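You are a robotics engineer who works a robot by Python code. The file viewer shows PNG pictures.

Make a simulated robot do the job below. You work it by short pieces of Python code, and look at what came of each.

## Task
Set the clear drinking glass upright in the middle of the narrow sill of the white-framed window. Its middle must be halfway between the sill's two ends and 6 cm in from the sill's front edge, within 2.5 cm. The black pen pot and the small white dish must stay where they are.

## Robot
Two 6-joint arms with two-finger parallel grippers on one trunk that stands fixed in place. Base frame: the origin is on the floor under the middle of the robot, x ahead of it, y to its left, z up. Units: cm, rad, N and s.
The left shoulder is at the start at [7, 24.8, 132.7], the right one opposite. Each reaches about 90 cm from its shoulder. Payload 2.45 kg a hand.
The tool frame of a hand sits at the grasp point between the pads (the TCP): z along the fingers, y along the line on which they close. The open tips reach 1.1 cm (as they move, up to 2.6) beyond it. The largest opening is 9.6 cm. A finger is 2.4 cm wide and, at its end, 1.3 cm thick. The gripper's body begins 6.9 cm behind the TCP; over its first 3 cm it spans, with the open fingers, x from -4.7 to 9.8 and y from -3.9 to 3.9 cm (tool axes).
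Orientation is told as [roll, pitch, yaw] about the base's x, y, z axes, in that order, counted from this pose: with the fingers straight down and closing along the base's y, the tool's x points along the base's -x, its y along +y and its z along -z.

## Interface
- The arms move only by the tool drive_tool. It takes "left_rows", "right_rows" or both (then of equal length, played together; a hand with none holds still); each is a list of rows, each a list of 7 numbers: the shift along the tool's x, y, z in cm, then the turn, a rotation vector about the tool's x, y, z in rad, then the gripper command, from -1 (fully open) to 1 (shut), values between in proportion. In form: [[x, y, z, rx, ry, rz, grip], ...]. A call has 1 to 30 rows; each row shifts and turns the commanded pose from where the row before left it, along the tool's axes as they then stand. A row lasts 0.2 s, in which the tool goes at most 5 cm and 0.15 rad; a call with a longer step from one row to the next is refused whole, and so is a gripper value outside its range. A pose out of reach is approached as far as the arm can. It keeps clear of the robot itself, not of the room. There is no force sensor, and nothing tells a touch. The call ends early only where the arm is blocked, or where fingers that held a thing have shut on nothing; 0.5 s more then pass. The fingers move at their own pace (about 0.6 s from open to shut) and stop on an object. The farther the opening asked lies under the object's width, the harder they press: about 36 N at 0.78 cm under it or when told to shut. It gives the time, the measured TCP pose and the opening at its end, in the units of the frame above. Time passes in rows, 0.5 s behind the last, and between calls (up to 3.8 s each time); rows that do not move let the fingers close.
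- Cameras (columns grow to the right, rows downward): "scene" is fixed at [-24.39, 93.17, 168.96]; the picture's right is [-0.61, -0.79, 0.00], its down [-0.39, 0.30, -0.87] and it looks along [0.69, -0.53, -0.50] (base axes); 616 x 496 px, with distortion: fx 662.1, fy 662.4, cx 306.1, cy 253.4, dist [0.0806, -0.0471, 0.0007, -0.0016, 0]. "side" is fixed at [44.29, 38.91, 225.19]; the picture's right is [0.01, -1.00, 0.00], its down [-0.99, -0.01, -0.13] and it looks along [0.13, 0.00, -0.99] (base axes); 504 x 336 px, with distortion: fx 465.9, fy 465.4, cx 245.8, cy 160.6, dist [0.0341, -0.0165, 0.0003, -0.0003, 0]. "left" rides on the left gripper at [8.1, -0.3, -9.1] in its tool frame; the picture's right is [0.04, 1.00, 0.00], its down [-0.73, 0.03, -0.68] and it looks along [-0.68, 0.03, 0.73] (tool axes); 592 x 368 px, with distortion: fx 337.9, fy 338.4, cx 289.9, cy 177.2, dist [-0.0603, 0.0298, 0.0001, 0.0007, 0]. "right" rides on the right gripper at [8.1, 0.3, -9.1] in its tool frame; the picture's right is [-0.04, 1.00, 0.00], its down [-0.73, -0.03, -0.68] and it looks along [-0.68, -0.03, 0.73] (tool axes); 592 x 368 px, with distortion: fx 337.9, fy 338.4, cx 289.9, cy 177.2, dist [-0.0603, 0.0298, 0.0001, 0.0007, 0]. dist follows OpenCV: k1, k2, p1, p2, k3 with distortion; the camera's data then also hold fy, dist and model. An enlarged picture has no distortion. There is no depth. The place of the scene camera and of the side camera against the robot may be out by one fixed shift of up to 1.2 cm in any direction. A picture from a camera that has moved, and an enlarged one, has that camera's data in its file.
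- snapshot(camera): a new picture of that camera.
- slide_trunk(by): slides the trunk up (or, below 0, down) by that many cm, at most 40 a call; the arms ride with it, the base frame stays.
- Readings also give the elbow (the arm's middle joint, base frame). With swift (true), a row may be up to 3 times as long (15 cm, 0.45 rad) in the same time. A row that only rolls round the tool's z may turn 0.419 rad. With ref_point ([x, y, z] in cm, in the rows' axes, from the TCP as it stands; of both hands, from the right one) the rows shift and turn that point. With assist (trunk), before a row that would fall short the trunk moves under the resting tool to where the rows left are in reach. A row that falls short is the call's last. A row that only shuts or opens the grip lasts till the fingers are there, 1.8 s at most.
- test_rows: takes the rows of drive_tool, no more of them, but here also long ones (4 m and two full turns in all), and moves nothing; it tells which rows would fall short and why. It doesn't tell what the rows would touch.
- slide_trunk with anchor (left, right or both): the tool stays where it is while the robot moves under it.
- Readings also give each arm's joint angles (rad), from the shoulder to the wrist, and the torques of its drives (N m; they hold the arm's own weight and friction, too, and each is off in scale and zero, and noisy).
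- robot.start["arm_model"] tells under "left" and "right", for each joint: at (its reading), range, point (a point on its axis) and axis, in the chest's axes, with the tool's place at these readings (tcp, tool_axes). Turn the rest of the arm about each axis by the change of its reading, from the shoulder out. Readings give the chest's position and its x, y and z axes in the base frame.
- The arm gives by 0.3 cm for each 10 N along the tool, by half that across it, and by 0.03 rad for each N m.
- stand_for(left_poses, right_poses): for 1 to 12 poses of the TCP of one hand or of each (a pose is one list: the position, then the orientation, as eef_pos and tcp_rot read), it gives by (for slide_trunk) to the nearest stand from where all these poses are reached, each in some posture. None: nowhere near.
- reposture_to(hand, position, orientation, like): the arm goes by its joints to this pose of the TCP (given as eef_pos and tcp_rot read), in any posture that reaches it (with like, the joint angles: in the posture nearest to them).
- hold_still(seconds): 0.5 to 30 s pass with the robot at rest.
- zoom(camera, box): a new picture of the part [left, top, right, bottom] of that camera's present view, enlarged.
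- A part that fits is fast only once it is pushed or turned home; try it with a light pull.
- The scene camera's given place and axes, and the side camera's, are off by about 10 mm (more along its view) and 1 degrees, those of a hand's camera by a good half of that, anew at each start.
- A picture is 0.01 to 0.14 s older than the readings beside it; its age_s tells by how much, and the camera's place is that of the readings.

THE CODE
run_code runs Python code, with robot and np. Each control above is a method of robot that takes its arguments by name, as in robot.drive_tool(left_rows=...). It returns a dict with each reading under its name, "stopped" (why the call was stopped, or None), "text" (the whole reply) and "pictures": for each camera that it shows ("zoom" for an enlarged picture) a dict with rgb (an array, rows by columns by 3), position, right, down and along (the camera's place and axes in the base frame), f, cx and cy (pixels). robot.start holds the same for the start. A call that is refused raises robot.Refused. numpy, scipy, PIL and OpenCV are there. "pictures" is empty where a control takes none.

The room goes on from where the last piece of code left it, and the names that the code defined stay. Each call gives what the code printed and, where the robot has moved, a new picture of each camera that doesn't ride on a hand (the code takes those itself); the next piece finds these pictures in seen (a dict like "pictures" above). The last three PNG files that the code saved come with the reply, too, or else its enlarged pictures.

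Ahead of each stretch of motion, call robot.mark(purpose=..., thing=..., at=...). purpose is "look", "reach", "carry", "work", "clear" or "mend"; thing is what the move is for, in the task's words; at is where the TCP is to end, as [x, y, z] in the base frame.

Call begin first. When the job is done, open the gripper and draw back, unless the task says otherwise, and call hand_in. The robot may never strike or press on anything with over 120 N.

Request:
begin()

```text
The code runs in /workdir/runs/start0.
t: 0.0
left_eef_pos: [40.85, 50.02, 115.68]
left_tcp_rot: [0.0, 0.005, 0.002]
left_opening: 9.59
left_joint angles: [2.974, 1.215, 0.0, 2.025, -1.323, -1.267, 0.445]
left_joint torques: [9.21, -14.14, -0.29, -1.98, -0.08, 0.07, 0.05]
left_elbow: [12.38, 60.19, 145.17]
right_eef_pos: [56.33, -24.65, 118.79]
right_tcp_rot: [-0.001, 0.0, 0.0]
right_opening: 9.6
right_joint angles: [2.48, 0.002, 0.0, 1.735, -0.002, -0.744, 0.0]
right_joint torques: [21.65, -2.83, -1.26, -6.79, 0.03, 0.14, 0.03]
right_elbow: [32.53, -24.97, 160.84]
trunk travel left (down, up): [-81.2, 2.8]
chest position: [0.48, 0.25, 132.66]
chest axes: [[1.0, 0.0, -0.0032], [0.0, 1.0, -0.0016], [0.0032, 0.0016, 1.0]]
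at 0 s; pictures: scene, side
```

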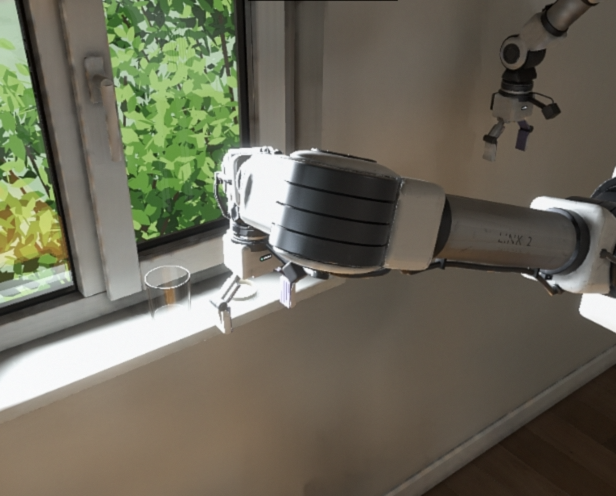

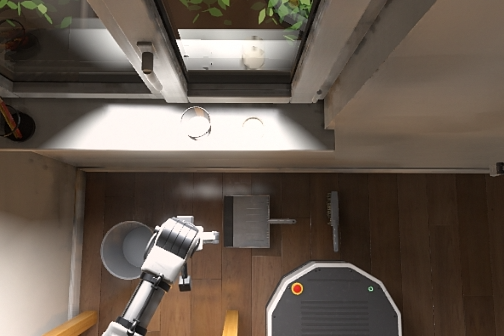

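```python
from PIL import Image
print(robot.start.keys())
print(robot.start['arm_model'])
for k,v in robot.start['pictures'].items():
    print(k,{a:b for a,b in v.items() if a!='rgb'})
z1=robot.zoom(camera='side',box=[0,60,180,180])
z2=robot.zoom(camera='side',box=[165,70,345,190])
z3=robot.zoom(camera='scene',box=[110,230,260,350])
print(z1['text'])
```

```text
dict_keys(['stopped', 'text', 't', 'left_eef_pos', 'left_tcp_rot', 'left_opening', 'left_joint angles', 'left_joint torques', 'left_elbow', 'right_eef_pos', 'right_tcp_rot', 'right_opening', 'right_joint angles', 'right_joint torques', 'right_elbow', 'trunk travel left (down, up)', 'chest position', 'chest axes', 'pictures', 'arm_model'])
{'left': {'at': [2.97456, 1.21527, 0.0, 2.02371, -1.32261, -1.26763, 0.44488], 'range': [[-1.15192, 2.96706], [-0.40143, 2.56563], [0.0, 0.0], [0.03491, 2.51327], [-2.86234, 2.86234], [-2.00713, 2.00713], [-3.00197, 3.00197]], 'point': [[6.57, 17.39, 0.07], [6.57, 24.62, 0.08], [7.21, 35.18, 3.97], [11.76, 59.83, 12.54], [21.85, 58.36, 10.32], [40.09, 49.68, 4.02], [40.11, 49.7, -1.48]], 'axis': [[0.0, -1.0, -0.0016], [-0.9866, -0.0003, 0.1631], [0.0, 0.0, 0.0], [-0.1529, 0.3495, -0.9244], [-0.8623, 0.4098, 0.2976], [-0.4305, -0.9026, -0.0044], [-0.0029, -0.0035, 1.0]], 'slides': [False, False, False, False, False, False, False], 'tcp': [40.15, 49.76, -16.64], 'tool_axes': [[-1.0, 0.0002, -0.0029], [0.0002, 1.0, 0.0035], [0.0029, 0.0035, -1.0]]}, 'right': {'at': [2.48029, 0.00209, 0.0, 1.73416, -0.0014, -0.74334, -0.00035], 'range': [[-1.15192, 2.96706], [-0.40143, 2.56563], [0.0, 0.0], [0.03491, 2.51327], [-2.86234, 2.86234], [-2.00713, 2.00713], [-3.00197, 3.00197]], 'point': [[6.57, -17.8, 0.02], [6.57, -25.03, 0.01], [13.47, -25.07, 8.93], [32.01, -25.15, 27.84], [41.06, -25.15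, 22.66], [55.48, -25.12, 7.17], [55.51, -25.1, 1.67]], 'axis': [[0.0, -1.0, -0.0016], [0.7912, 0.001, -0.6116], [0.0, 0.0, 0.0], [0.0013, 1.0, 0.0032], [0.6812, 0.0015, -0.7321], [-0.0003, -1.0, -0.0023], [0.0061, 0.0023, -1.0]], 'slides': [False, False, False, False, False, False, False], 'tcp': [55.6, -25.07, -13.49], 'tool_axes': [[-1.0, 0.0, -0.0061], [0.0, 1.0, 0.0023], [0.0061, 0.0023, -1.0]]}}
scene {'position': array([-24.39,  93.17, 168.96]), 'right': array([-0.612 , -0.7909,  0.    ]), 'down': array([-0.3922,  0.3035, -0.8684]), 'along': array([ 0.6868, -0.5314, -0.4959]), 'f': 662.1, 'cx': 306.1, 'cy': 253.4, 'fy': 662.4, 'dist': array([ 0.0806, -0.0471,  0.0007, -0.0016,  0.    ]), 'model': 'radial', 'age_s': 0.055}
right {'position': array([ 48.18, -24.17, 127.9 ]), 'right': array([ 0.0404,  0.9992, -0.0016]), 'down': array([ 0.7327, -0.0285,  0.68  ]), 'along': array([ 0.6794, -0.0286, -0.7332]), 'f': 337.9, 'cx': 289.9, 'cy': 177.2, 'fy': 338.4, 'dist': array([-0.0603,  0.0298,  0.0001,  0.0007,  0.    ]), 'model': 'radial', 'age_s': 0.026}
left {'position': array([ 32.92,  49.7 , 124.83]), 'right': array([-4.050e-02,  9.992e-01,  4.000e-04]), 'down': array([0.7358, 0.0295, 0.6766]), 'along': array([ 0.676 ,  0.0277, -0.7364]), 'f': 337.9, 'cx': 289.9, 'cy': 177.2, 'fy': 338.4, 'dist': array([-0.0603,  0.0298,  0.0001,  0.0007,  0.    ]), 'model': 'radial', 'age_s': 0.041}
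side {'position': array([ 44.29,  38.91, 225.19]), 'right': array([ 0.0087, -1.    ,  0.    ]), 'down': array([-0.9909, -0.0086, -0.1344]), 'along': array([ 0.1344,  0.0012, -0.9909]), 'f': 465.9, 'cx': 245.8, 'cy': 160.6, 'fy': 465.4, 'dist': array([ 0.0341, -0.0165,  0.0003, -0.0003,  0.    ]), 'model': 'radial', 'age_s': 0.046}
2.77 times; it has an f, cx and cy of its own
at 0 s; pictures: 002_zoom.png, 003_zoom.png, 004_zoom.png
```

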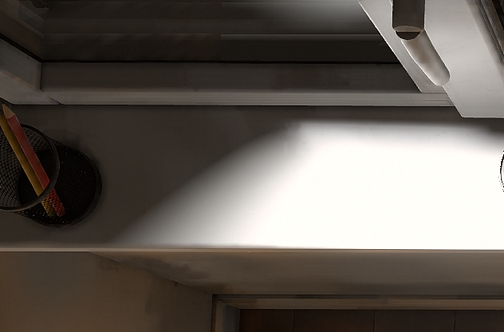

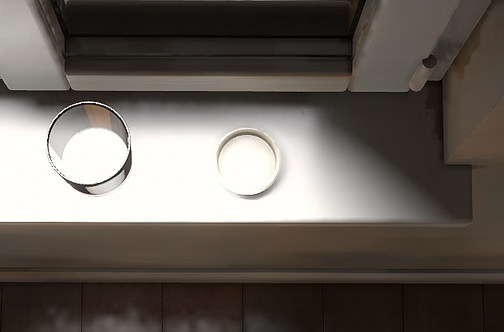

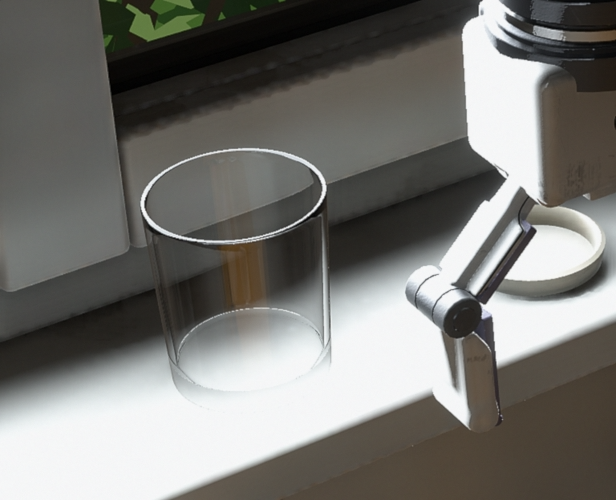

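```python
L0=robot.snapshot(camera='left')['pictures']['left']
R0=robot.snapshot(camera='right')['pictures']['right']
S0=robot.snapshot(camera='scene')['pictures']['scene']
D0=robot.snapshot(camera='side')['pictures']['side']
def save(p,name,s=2,gam=1.0):
    a=p['rgb'] if isinstance(p,dict) else p
    a=(255*(a/255.)**gam).astype(np.uint8)
    im=Image.fromarray(a); im.resize((int(im.width*s),int(im.height*s)),Image.LANCZOS).save(name)
save(L0,'L0.png',2,0.7);save(R0,'R0.png',2,0.7);save(D0,'D0.png',3,0.7)
```

```text
at 0 s; pictures: L0.png, R0.png, D0.png
```

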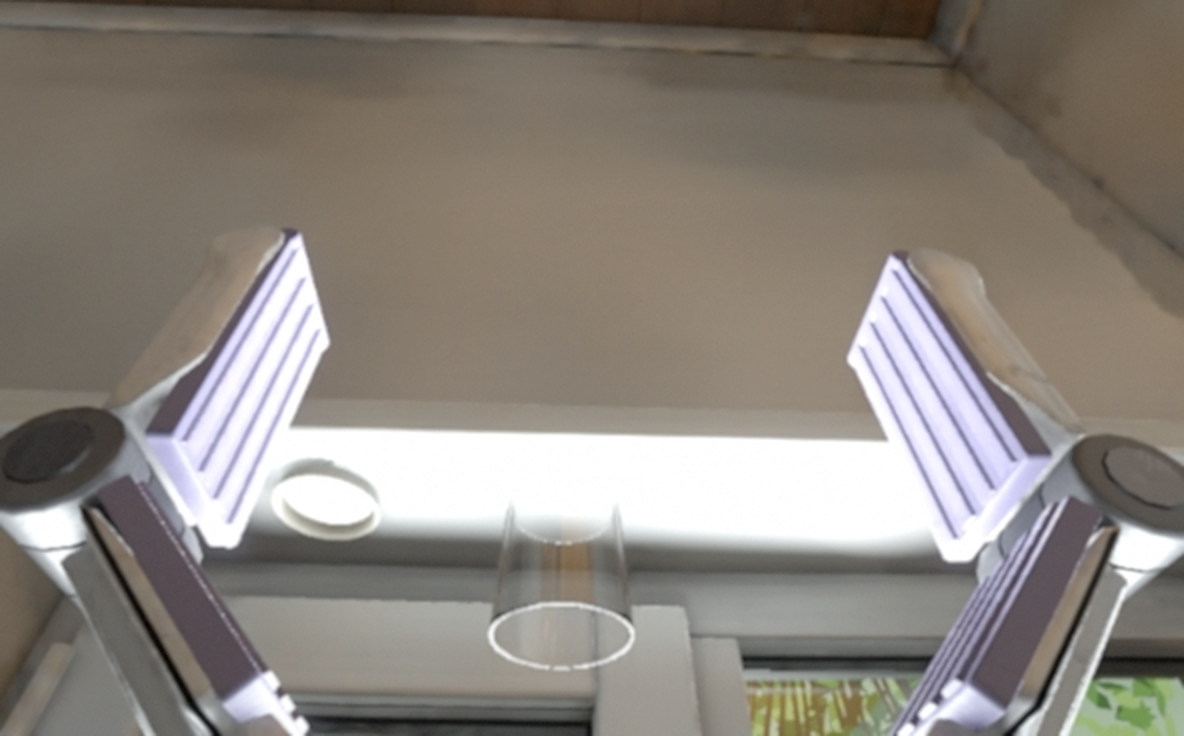

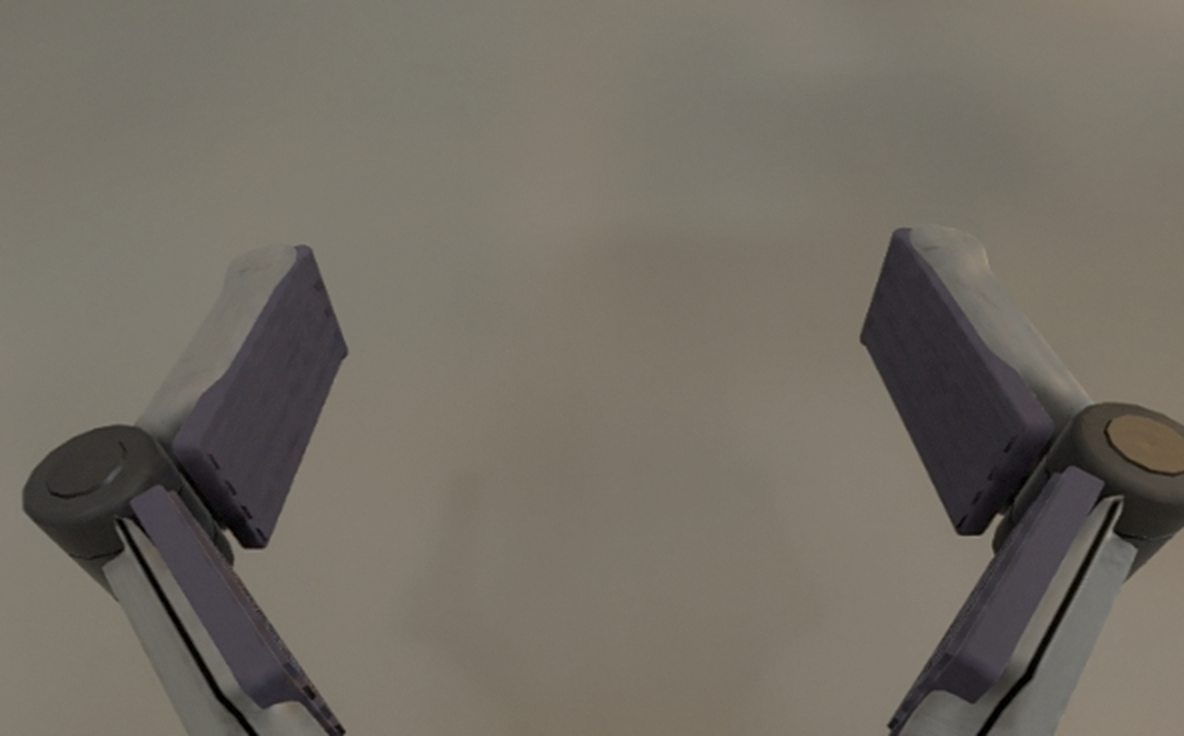

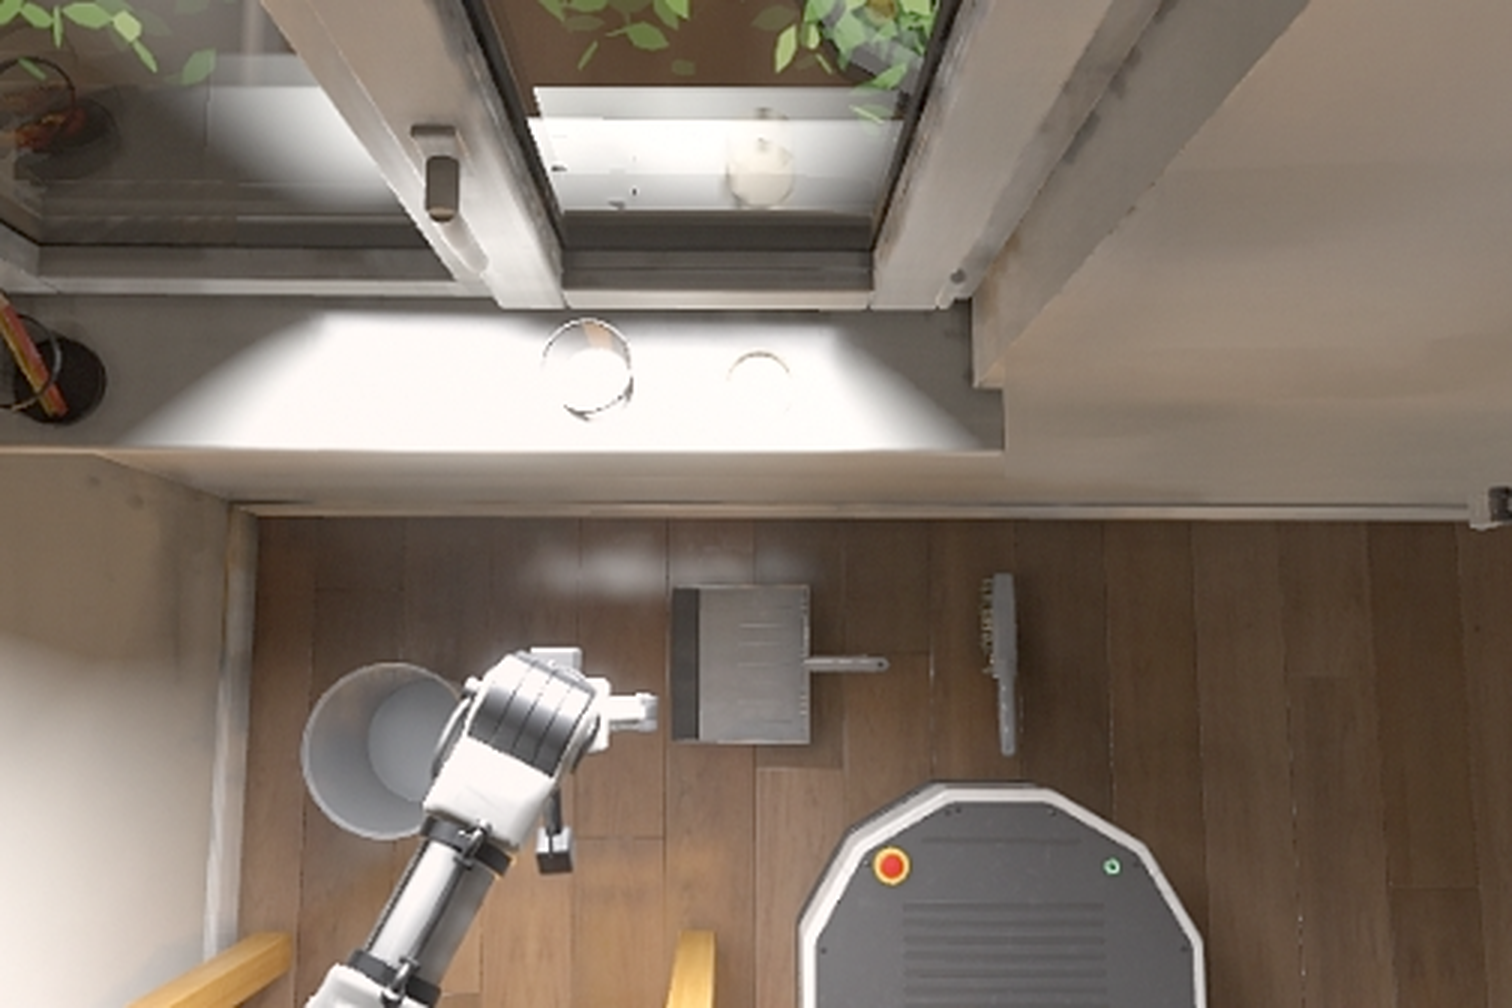

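```python
import cv2
from scipy.spatial.transform import Rotation as Rot
from scipy.optimize import least_squares
def K(p): return np.array([[p['f'],0,p['cx']],[0,p.get('fy',p['f']),p['cy']],[0,0,1.]])
def dist(p): 
    d=p.get('dist'); return np.zeros(5) if d is None else np.array(d,float)
def RM(p): return np.array([p['right'],p['down'],p['along']],float)
def ray(p,u,v):
    x=cv2.undistortPoints(np.array([[[u,v]]],float),K(p),dist(p))[0,0]
    d=RM(p).T@np.array([x[0],x[1],1.]); return np.array(p['position'],float),d/np.linalg.norm(d)
def proj(p,X):
    X=np.atleast_2d(np.array(X,float)); c=(X-p['position'])@RM(p).T
    return cv2.projectPoints(c,np.zeros(3),np.zeros(3),K(p),dist(p))[0][:,0]
def onpl(p,u,v,val,ax=2):
    o,d=ray(p,u,v); return o+d*(val-o[ax])/d[ax]
def tri(*obs):
    A=np.zeros((3,3));b=np.zeros(3);rs=[ray(*o) for o in obs]
    for o,d in rs:
        M=np.eye(3)-np.outer(d,d);A+=M;b+=M@o
    X=np.linalg.solve(A,b)
    return X,[np.linalg.norm(np.cross(X-o,d)) for o,d in rs]
np.set_printoptions(precision=2,suppress=True)
Z1,Z2,Z3=[z['pictures']['zoom'] for z in (z1,z2,z3)]
print({a:b for a,b in Z2.items() if a!='rgb'})
print('rim',tri((Z2,89,143),(Z3,234,196),(L0,561.5/2,635/2)))
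print('rim',tri((Z2,89,143),(Z3,234,196)))
print('rim',tri((Z2,89,143),(L0,561.5/2,635/2)))
print('rim',tri((Z3,234,196),(L0,561.5/2,635/2)))
print('dish',tri((Z2,249,160),(Z3,538,244),(L0,326/2,505/2)))
Z4=robot.zoom(camera='left',box=[220,220,350,350])['pictures']['zoom']
Z5=robot.zoom(camera='scene',box=[260,230,380,320])['pictures']['zoom']
Z6=robot.zoom(camera='side',box=[0,70,100,190])['pictures']['zoom']
save(Z4,'a.png',2,1);save(Z5,'b.png',2,0.7);save(Z6,'c.png',3,0.5)
```

```text
{'position': array([ 44.29,  38.91, 225.19]), 'right': array([ 0.01, -1.  ,  0.  ]), 'down': array([-0.99, -0.01, -0.13]), 'along': array([ 0.13,  0.  , -0.99]), 'f': 1287.4, 'cx': 226.6, 'cy': 250.4, 'age_s': 0.046}
rim (array([ 70.2 ,  51.14, 107.31]), [np.float64(0.8628221031140662), np.float64(0.48448083811493275), np.float64(1.016447154005777)])
rim (array([ 70.11,  51.65, 107.04]), [np.float64(0.4427781098376492), np.float64(0.44277810983766375)])
rim (array([ 70.12,  51.05, 107.84]), [np.float64(0.8846466192885353), np.float64(0.8846466192885374)])
rim (array([ 71.61,  50.41, 106.45]), [np.float64(0.5720473484591346), np.float64(0.5720473484591504)])
dish (array([70.11, 35.99, 99.13]), [np.float64(0.9968180592026245), np.float64(0.642648848880077), np.float64(1.303506974879418)])
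at 0 s; pictures: a.png, b.png, c.png
```

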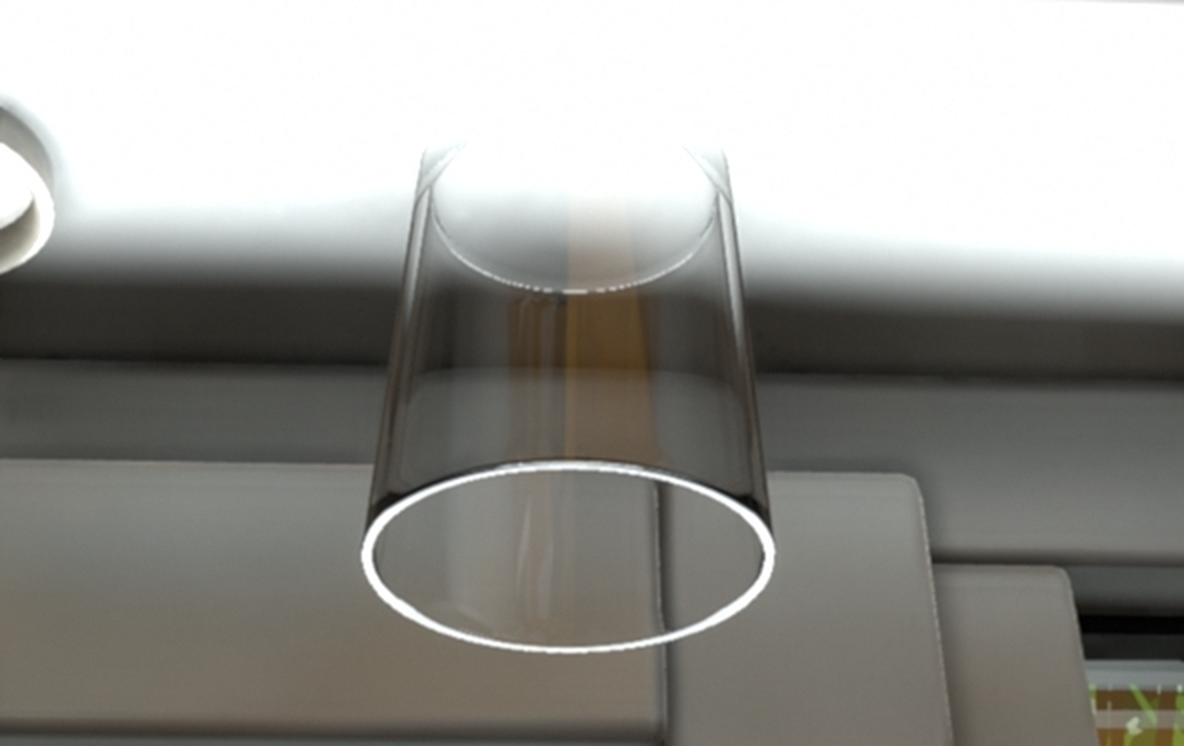

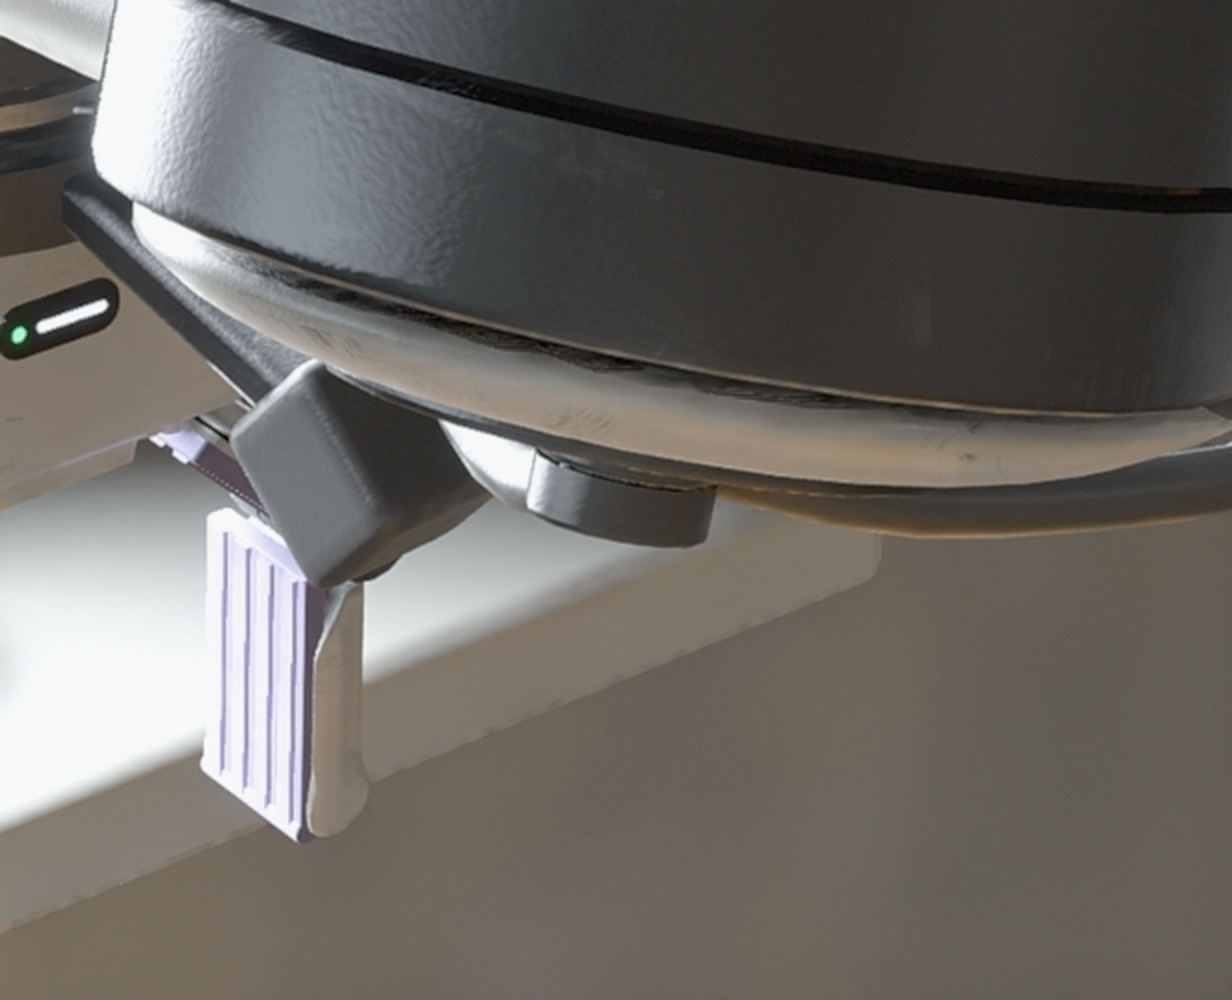

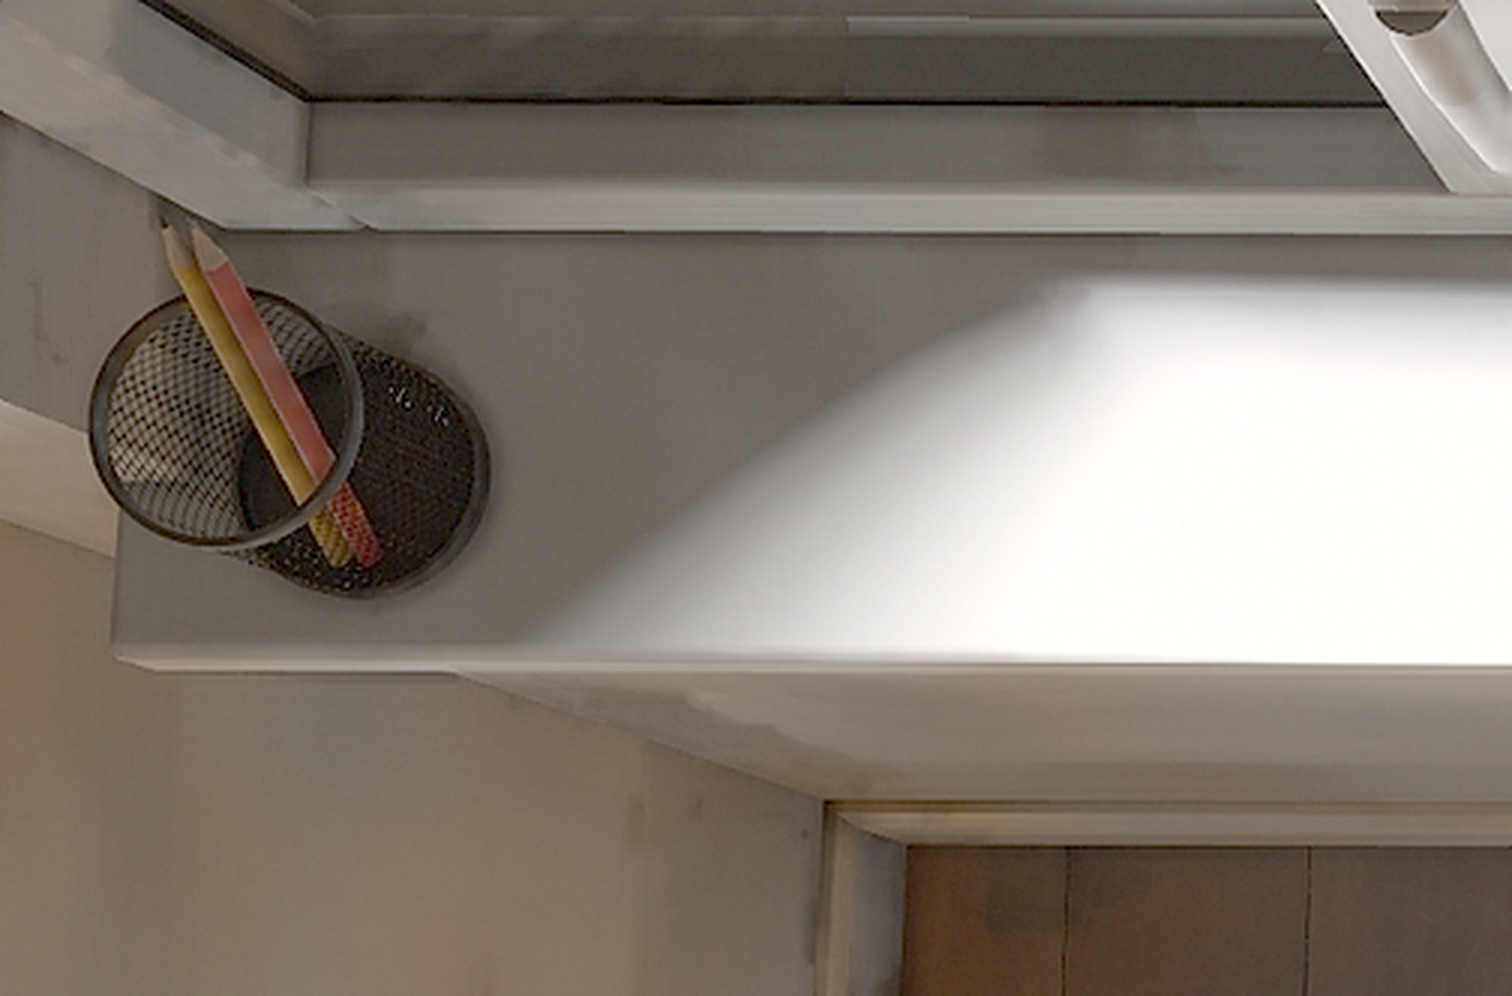

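```python
for z in (96.5,97.5,98.5):
    a=onpl(Z6,112/3,655/3,z);b=onpl(Z2,472,222,z)
    print(z,a,b,(a+b)/2,np.linalg.norm(a-b))
    print('  edge mid',onpl(Z6,1500/3,661/3,z),onpl(Z2,100,222,z),' left cam edge',onpl(L0,300/2,428/2,z),onpl(L0,870/2,440/2,z))
    print('  scene edge',onpl(Z3,200,492,z),onpl(Z3,600,328,z),onpl(Z5,0,832/2,z),onpl(Z5,400/2,668/2,z))
Z7=robot.zoom(camera='side',box=[170,95,230,155])['pictures']['zoom']
Z8=robot.zoom(camera='side',box=[150,205,240,300])['pictures']['zoom']
Z9=robot.zoom(camera='scene',box=[0,20,300,340])['pictures']['zoom']
save(Z7,'a.png',3,1);save(Z8,'b.png',3,1);save(Z9,'c.png',2,0.8)
```

```text
96.5 [ 64.38 110.26  96.5 ] [64.86 14.26 96.5 ] [64.62 62.26 96.5 ] 95.99668791992737
  edge mid [64.58 63.59 96.5 ] [64.53 51.9  96.5 ]  left cam edge [66.03 33.13 96.5 ] [65.73 69.97 96.5 ]
  scene edge [65.08 56.58 96.5 ] [64.87 36.23 96.5 ] [64.82 35.38 96.5 ] [64.71 26.02 96.5 ]
97.5 [ 64.22 109.7   97.5 ] [64.7  14.45 97.5 ] [64.46 62.08 97.5 ] 95.25073494829067
  edge mid [64.42 63.39 97.5 ] [64.38 51.8  97.5 ]  left cam edge [64.86 33.71 97.5 ] [64.57 69.26 97.5 ]
  scene edge [63.85 57.09 97.5 ] [63.63 37.02 97.5 ] [63.58 36.18 97.5 ] [63.48 26.95 97.5 ]
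98.5 [ 64.07 109.15  98.5 ] [64.54 14.64 98.5 ] [64.3 61.9 98.5] 94.50478197665394
  edge mid [64.27 63.2  98.5 ] [64.22 51.7  98.5 ]  left cam edge [63.69 34.3  98.5 ] [63.41 68.54 98.5 ]
  scene edge [62.61 57.59 98.5 ] [62.4  37.81 98.5 ] [62.35 36.98 98.5 ] [62.26 27.88 98.5 ]
at 0 s; pictures: a.png, b.png, c.png
```

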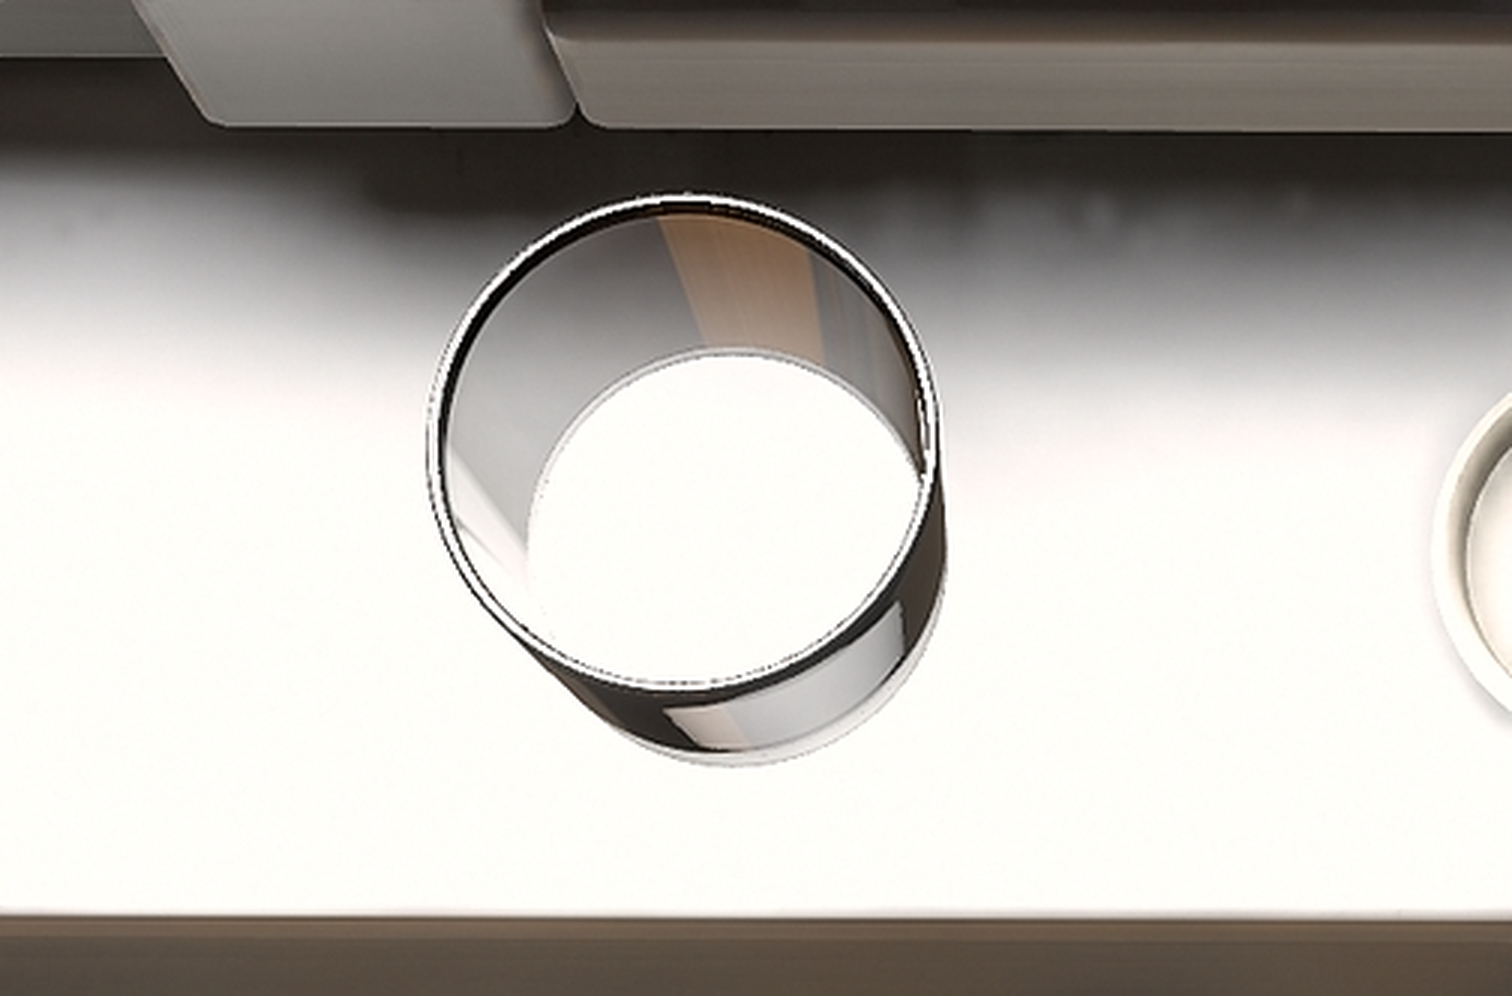

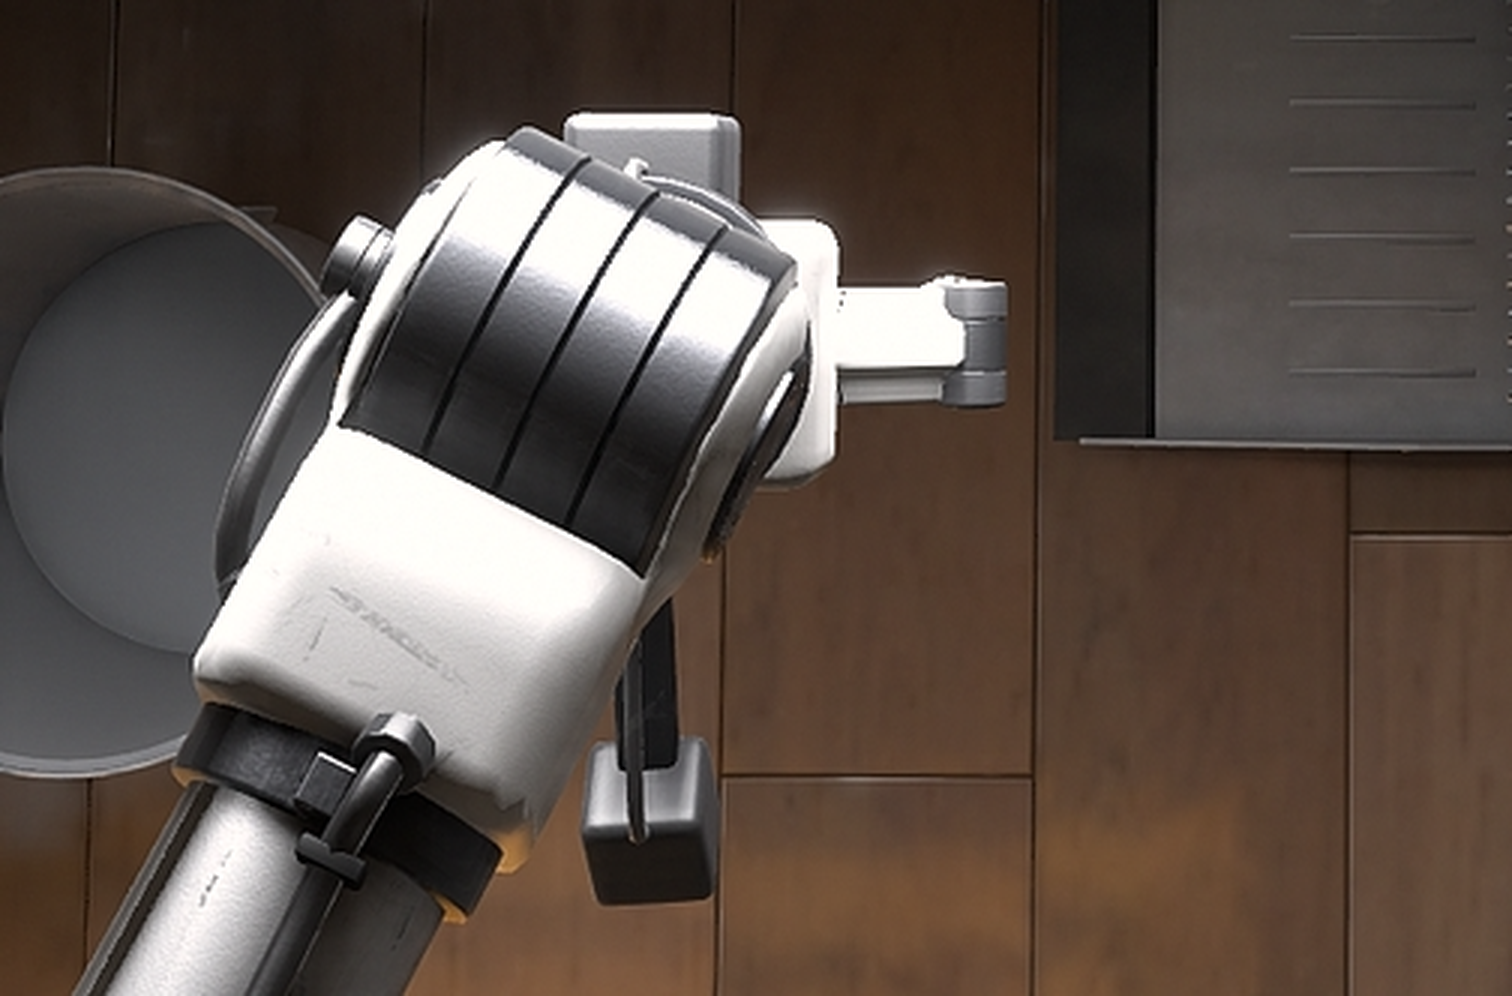

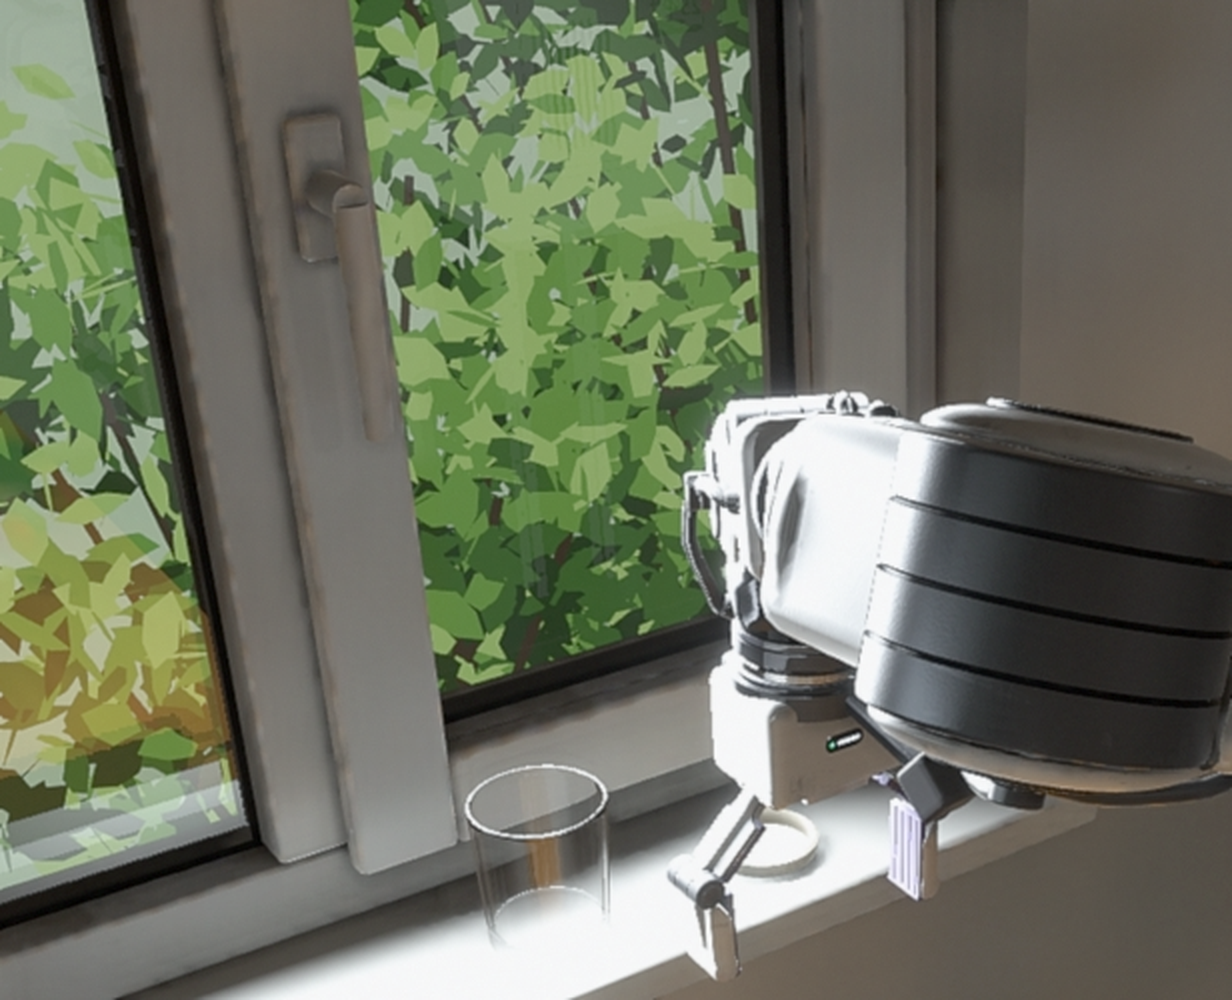

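```python
for z in (106.5,107.3):
    pts=[onpl(Z7,u/3,v/3,z) for u,v in [(425,440),(942,440),(684,192),(684,693)]]
    print(z,pts,np.linalg.norm(pts[0]-pts[1]),np.linalg.norm(pts[2]-pts[3]),np.mean(pts,0))
print('base',[onpl(Z7,u/3,v/3,97.5) for u,v in [(735,767),(948,560),(730,560)]], 'edge',onpl(Z7,735/3,916/3,97.5))
print('sash corner',tri((Z7,212/3,126/3),(Z9,360/2,876/2),(Z4,915/2,476/2)))
print('sash corner2',tri((Z7,578/3,122/3),(Z9,458/2,845/2),(Z4,657/2,475/2)))
print('handle tip',tri((Z1,440,80),(Z9,377/2,440/2)))
print('handle top',tri((Z1,407,32),(Z9,350/2,200/2)))
# left cam rim
o,d1=ray(Z4,361/2,556/2);o,d2=ray(Z4,776/2,556/2);ang=np.arccos(d1@d2)
X=np.array([70.4,50.5,107.3]);print(np.linalg.norm(X-o)*2*np.sin(ang/2))
o,d1=ray(Z4,421/2,152/2);o,d2=ray(Z4,728/2,152/2);ang=np.arccos(d1@d2)
X=np.array([70.4,50.5,97.6]);print(np.linalg.norm(X-o)*2*np.sin(ang/2),proj(Z4,X)*2)
print('hand in side',proj(Z8,[[32.92,49.7,124.83],[40.85,50.02-6,115.68+4]])*3)
print('hand in scene',proj(Z9,[[40.85,50.02+4.8,115.68-1.1],[40.85,50.02-4.8,115.68-1.1]])*2)
```

```text
106.5 [array([ 70.49,  56.23, 106.5 ]), array([ 70.56,  48.12, 106.5 ]), array([ 74.52,  52.26, 106.5 ]), array([ 66.5 ,  52.07, 106.5 ])] 8.109514778558259 8.021809646770683 [ 70.52  52.17 106.5 ]
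107.3 [array([ 70.32,  56.11, 107.3 ]), array([ 70.39,  48.05, 107.3 ]), array([ 74.31,  52.17, 107.3 ]), array([ 66.35,  51.98, 107.3 ])] 8.054854640190698 7.967740662716289 [ 70.34  52.08 107.3 ]
base [array([66.93, 52.18, 97.5 ]), array([70.49, 48.67, 97.5 ]), array([70.46, 52.35, 97.5 ])] edge [64.4  52.13 97.5 ]
sash corner (array([ 76.71,  59.62, 102.22]), [np.float64(0.8458908146864054), np.float64(0.3876493966942749), np.float64(0.9778912612274936)])
sash corner2 (array([ 76.72,  53.5 , 102.17]), [np.float64(0.9912133325589766), np.float64(0.5964965420190711), np.float64(1.207241039957026)])
handle tip (array([ 72.08,  57.02, 129.61]), [np.float64(0.5118440543324145), np.float64(0.5118440543324404)])
handle top (array([ 71.71,  56.83, 141.88]), [np.float64(0.6353843348235039), np.float64(0.6353843348234898)])
8.283807662799878
7.299689336688923 [[589.86 143.47]]
hand in side [[ 744.02  765.93]
 [1046.37  358.58]]
hand in scene [[754.23 954.86]
 [928.44 880.51]]
at 0 s; pictures: none, as the robot has not moved
```

```python
R00=np.diag([-1.,1,-1])
def Rof(rpy): return Rot.from_euler('xyz',rpy).as_matrix()@R00
def rows_from(p0,R0_,poses):
    rows=[];p=np.array(p0,float);R=R0_
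    for q,Q,g in poses:
        rows.append([*map(float,R.T@(np.array(q)-p)),*map(float,Rot.from_matrix(R.T@Q).as_rotvec()),float(g)]);p=np.array(q,float);R=Q
    return rows
def seg(p0,Ra,p1,Rb,n,g):
    rv=Rot.from_matrix(Ra.T@Rb).as_rotvec();out=[]
    for i in range(1,n+1):
        t=i/n;s=t*t*(3-2*t)
        out.append((np.array(p0)+(np.array(p1)-np.array(p0))*s,Ra@Rot.from_rotvec(rv*s).as_matrix(),g))
    return out
st=robot.start
p0=np.array(st['left_eef_pos']);Ra=Rof(st['left_tcp_rot'])
th=np.radians(50);Rg=Rof([0,-th,0])
G=np.array([70.4,50.3,103.8]);PRE=G-9*Rg[:,2]
poses=seg(p0,Ra,PRE,Rg,10,-1)
rows1=rows_from(p0,Ra,poses)
allp=poses+seg(PRE,Rg,G,Rg,4,-1)+[(G+[0,0,2.5],Rg,-1),(G+[0,4.8,2.5],Rg,-1),(G+[0,9.7,2.5],Rg,-1),(G+[0,9.7,0],Rg,-1)]+seg(G+[0,9.7,0],Rg,G+[0,9.7,0]-15*Rg[:,2],Rg,6,-1)
print(robot.test_rows(left_rows=rows_from(p0,Ra,allp))['text'])
# own model for arm clearance
AM=st['arm_model']['left'];C=np.array(st['chest position']);CA=np.array(st['chest axes']).T
def fk(q):
    P=np.array(AM['point']+[AM['tcp']],float);A=np.array(AM['axis'],float);T=np.array(AM['tool_axes'],float).T
    for i in range(7):
        if np.linalg.norm(A[i])<.5: continue
        R=Rot.from_rotvec(A[i]*(q[i]-AM['at'][i])).as_matrix()
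        P[i+1:]=(P[i+1:]-P[i])@R.T+P[i];A[i+1:]=A[i+1:]@R.T;T=R@T
    return P@CA.T+C,CA@T
q=np.array(st['left_joint angles'])
for p,R,g in allp:
    def f(x):
        P,T=fk(x);return np.r_[P[-1]-p,30*Rot.from_matrix(T.T@R).as_rotvec(),x[2]]
    q=least_squares(f,q).x;P,T=fk(q);print(q,'elbow',P[3],'wrist',P[5])
# finger symmetry in hand camera
for u,v in [(302,235),(329,343),(893,255),(848,358)]:
    o,d=ray(L0,u/2,v/2);ot=Ra.T@(o-p0);dt=Ra.T@d;print(ot+dt*(1.1-ot[2])/dt[2])
```

```text
left hand would fall short: row 8, 9, 10, 11, 12, 13, 14, 22, 23, 24 (row 8: joint 4 at its end (1 is at the shoulder); short by 0.6 cm and 0.017 rad; another posture of the arm reaches the last pose; with assist the robot looks for a place from which the rows are in reach)
[ 2.94  1.18  0.    2.01 -1.31 -1.2   0.44] elbow [ 13.    59.62 146.05] wrist [ 41.08  50.02 136.17]
[ 2.9   1.16 -0.    2.   -1.33 -1.11  0.44] elbow [ 13.63  59.3  146.58] wrist [ 41.43  50.04 135.63]
[ 2.85  1.13 -0.    1.98 -1.37 -0.96  0.46] elbow [ 14.68  58.81 147.23] wrist [ 41.95  50.07 134.67]
[ 2.78  1.09 -0.    1.96 -1.43 -0.78  0.51] elbow [ 16.2   58.14 147.9 ] wrist [ 42.64  50.11 133.25]
[ 2.68  1.04 -0.    1.94 -1.53 -0.57  0.61] elbow [ 18.26  57.23 148.45] wrist [ 43.49  50.15 131.38]
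[ 2.58  0.98  0.    1.9  -1.75 -0.37  0.83] elbow [ 20.8   56.09 148.75] wrist [ 44.49  50.19 129.19]
[ 2.48  0.92  0.    1.85 -2.26 -0.23  1.37] elbow [ 23.54  54.79 148.65] wrist [ 45.57  50.23 126.93]
[ 2.38  0.87  0.    1.81 -3.03 -0.22  2.17] elbow [ 26.01  53.53 148.2 ] wrist [ 46.6   50.27 124.89]
[ 2.32  0.83  0.    1.77 -3.41 -0.28  2.58] elbow [ 27.76  52.59 147.67] wrist [ 47.38  50.29 123.42]
[ 2.29  0.82  0.    1.76 -3.51 -0.31  2.68] elbow [ 28.41  52.23 147.43] wrist [ 47.68  50.3  122.87]
[ 2.24  0.77  0.    1.71 -3.61 -0.32  2.82] elbow [ 30.    51.16 146.98] wrist [ 48.76  50.3  121.97]
[ 2.14  0.7  -0.    1.6  -3.78 -0.33  3.08] elbow [ 33.09  48.95 145.49] wrist [ 51.13  50.3  119.98]
[ 2.03  0.63 -0.    1.49 -3.9  -0.35  3.29] elbow [ 35.66  46.94 143.46] wrist [ 53.5   50.29 117.99]
[ 1.99  0.6  -0.    1.43 -3.96 -0.35  3.38] elbow [ 36.67  46.09 142.39] wrist [ 54.58  50.29 117.09]
[ 2.05  0.62  0.    1.46 -3.95 -0.31  3.35] elbow [ 35.66  46.55 144.21] wrist [ 54.58  50.29 119.59]
[ 2.03  0.69 -0.    1.34 -4.35 -0.28  3.7 ] elbow [ 34.51  48.68 142.71] wrist [ 54.58  55.09 119.59]
[ 1.98  0.74  0.    1.19 -4.8  -0.31  4.12] elbow [ 33.78  50.2  140.8 ] wrist [ 54.58  59.99 119.59]
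[ 1.9   0.72  0.    1.15 -4.7  -0.35  4.06] elbow [ 34.71  49.72 138.95] wrist [ 54.58  59.99 117.09]
[ 1.95  0.75  0.    1.2  -4.68 -0.33  4.  ] elbow [ 33.83  50.41 139.95] wrist [ 53.73  59.99 117.8 ]
[ 2.06  0.81  0.    1.32 -4.64 -0.28  3.86] elbow [ 31.29  52.19 142.06] wrist [ 51.6   59.99 119.59]
[ 2.21  0.92  0.    1.45 -4.58 -0.18  3.67] elbow [ 27.26  54.66 143.91] wrist [ 48.83  59.99 121.91]
[ 2.39  1.04 -0.    1.57 -4.19 -0.06  3.14] elbow [ 22.31  57.3  144.39] wrist [ 46.07  60.   124.23]
[ 2.55  1.17 -0.    1.65 -5.07  0.11  3.91] elbow [ 17.81  59.45 143.2 ] wrist [ 43.94  59.99 126.01]
[ 2.63  1.23 -0.    1.68 -4.97  0.18  3.75] elbow [ 15.82  60.33 142.05] wrist [ 43.09  59.99 126.73]
[ 1.23 -5.02  1.1 ]
[-1.37 -5.08  1.1 ]
[1.21 5.7  1.1 ]
[-1.38  5.66  1.1 ]
at 0 s; pictures: scene, side
```

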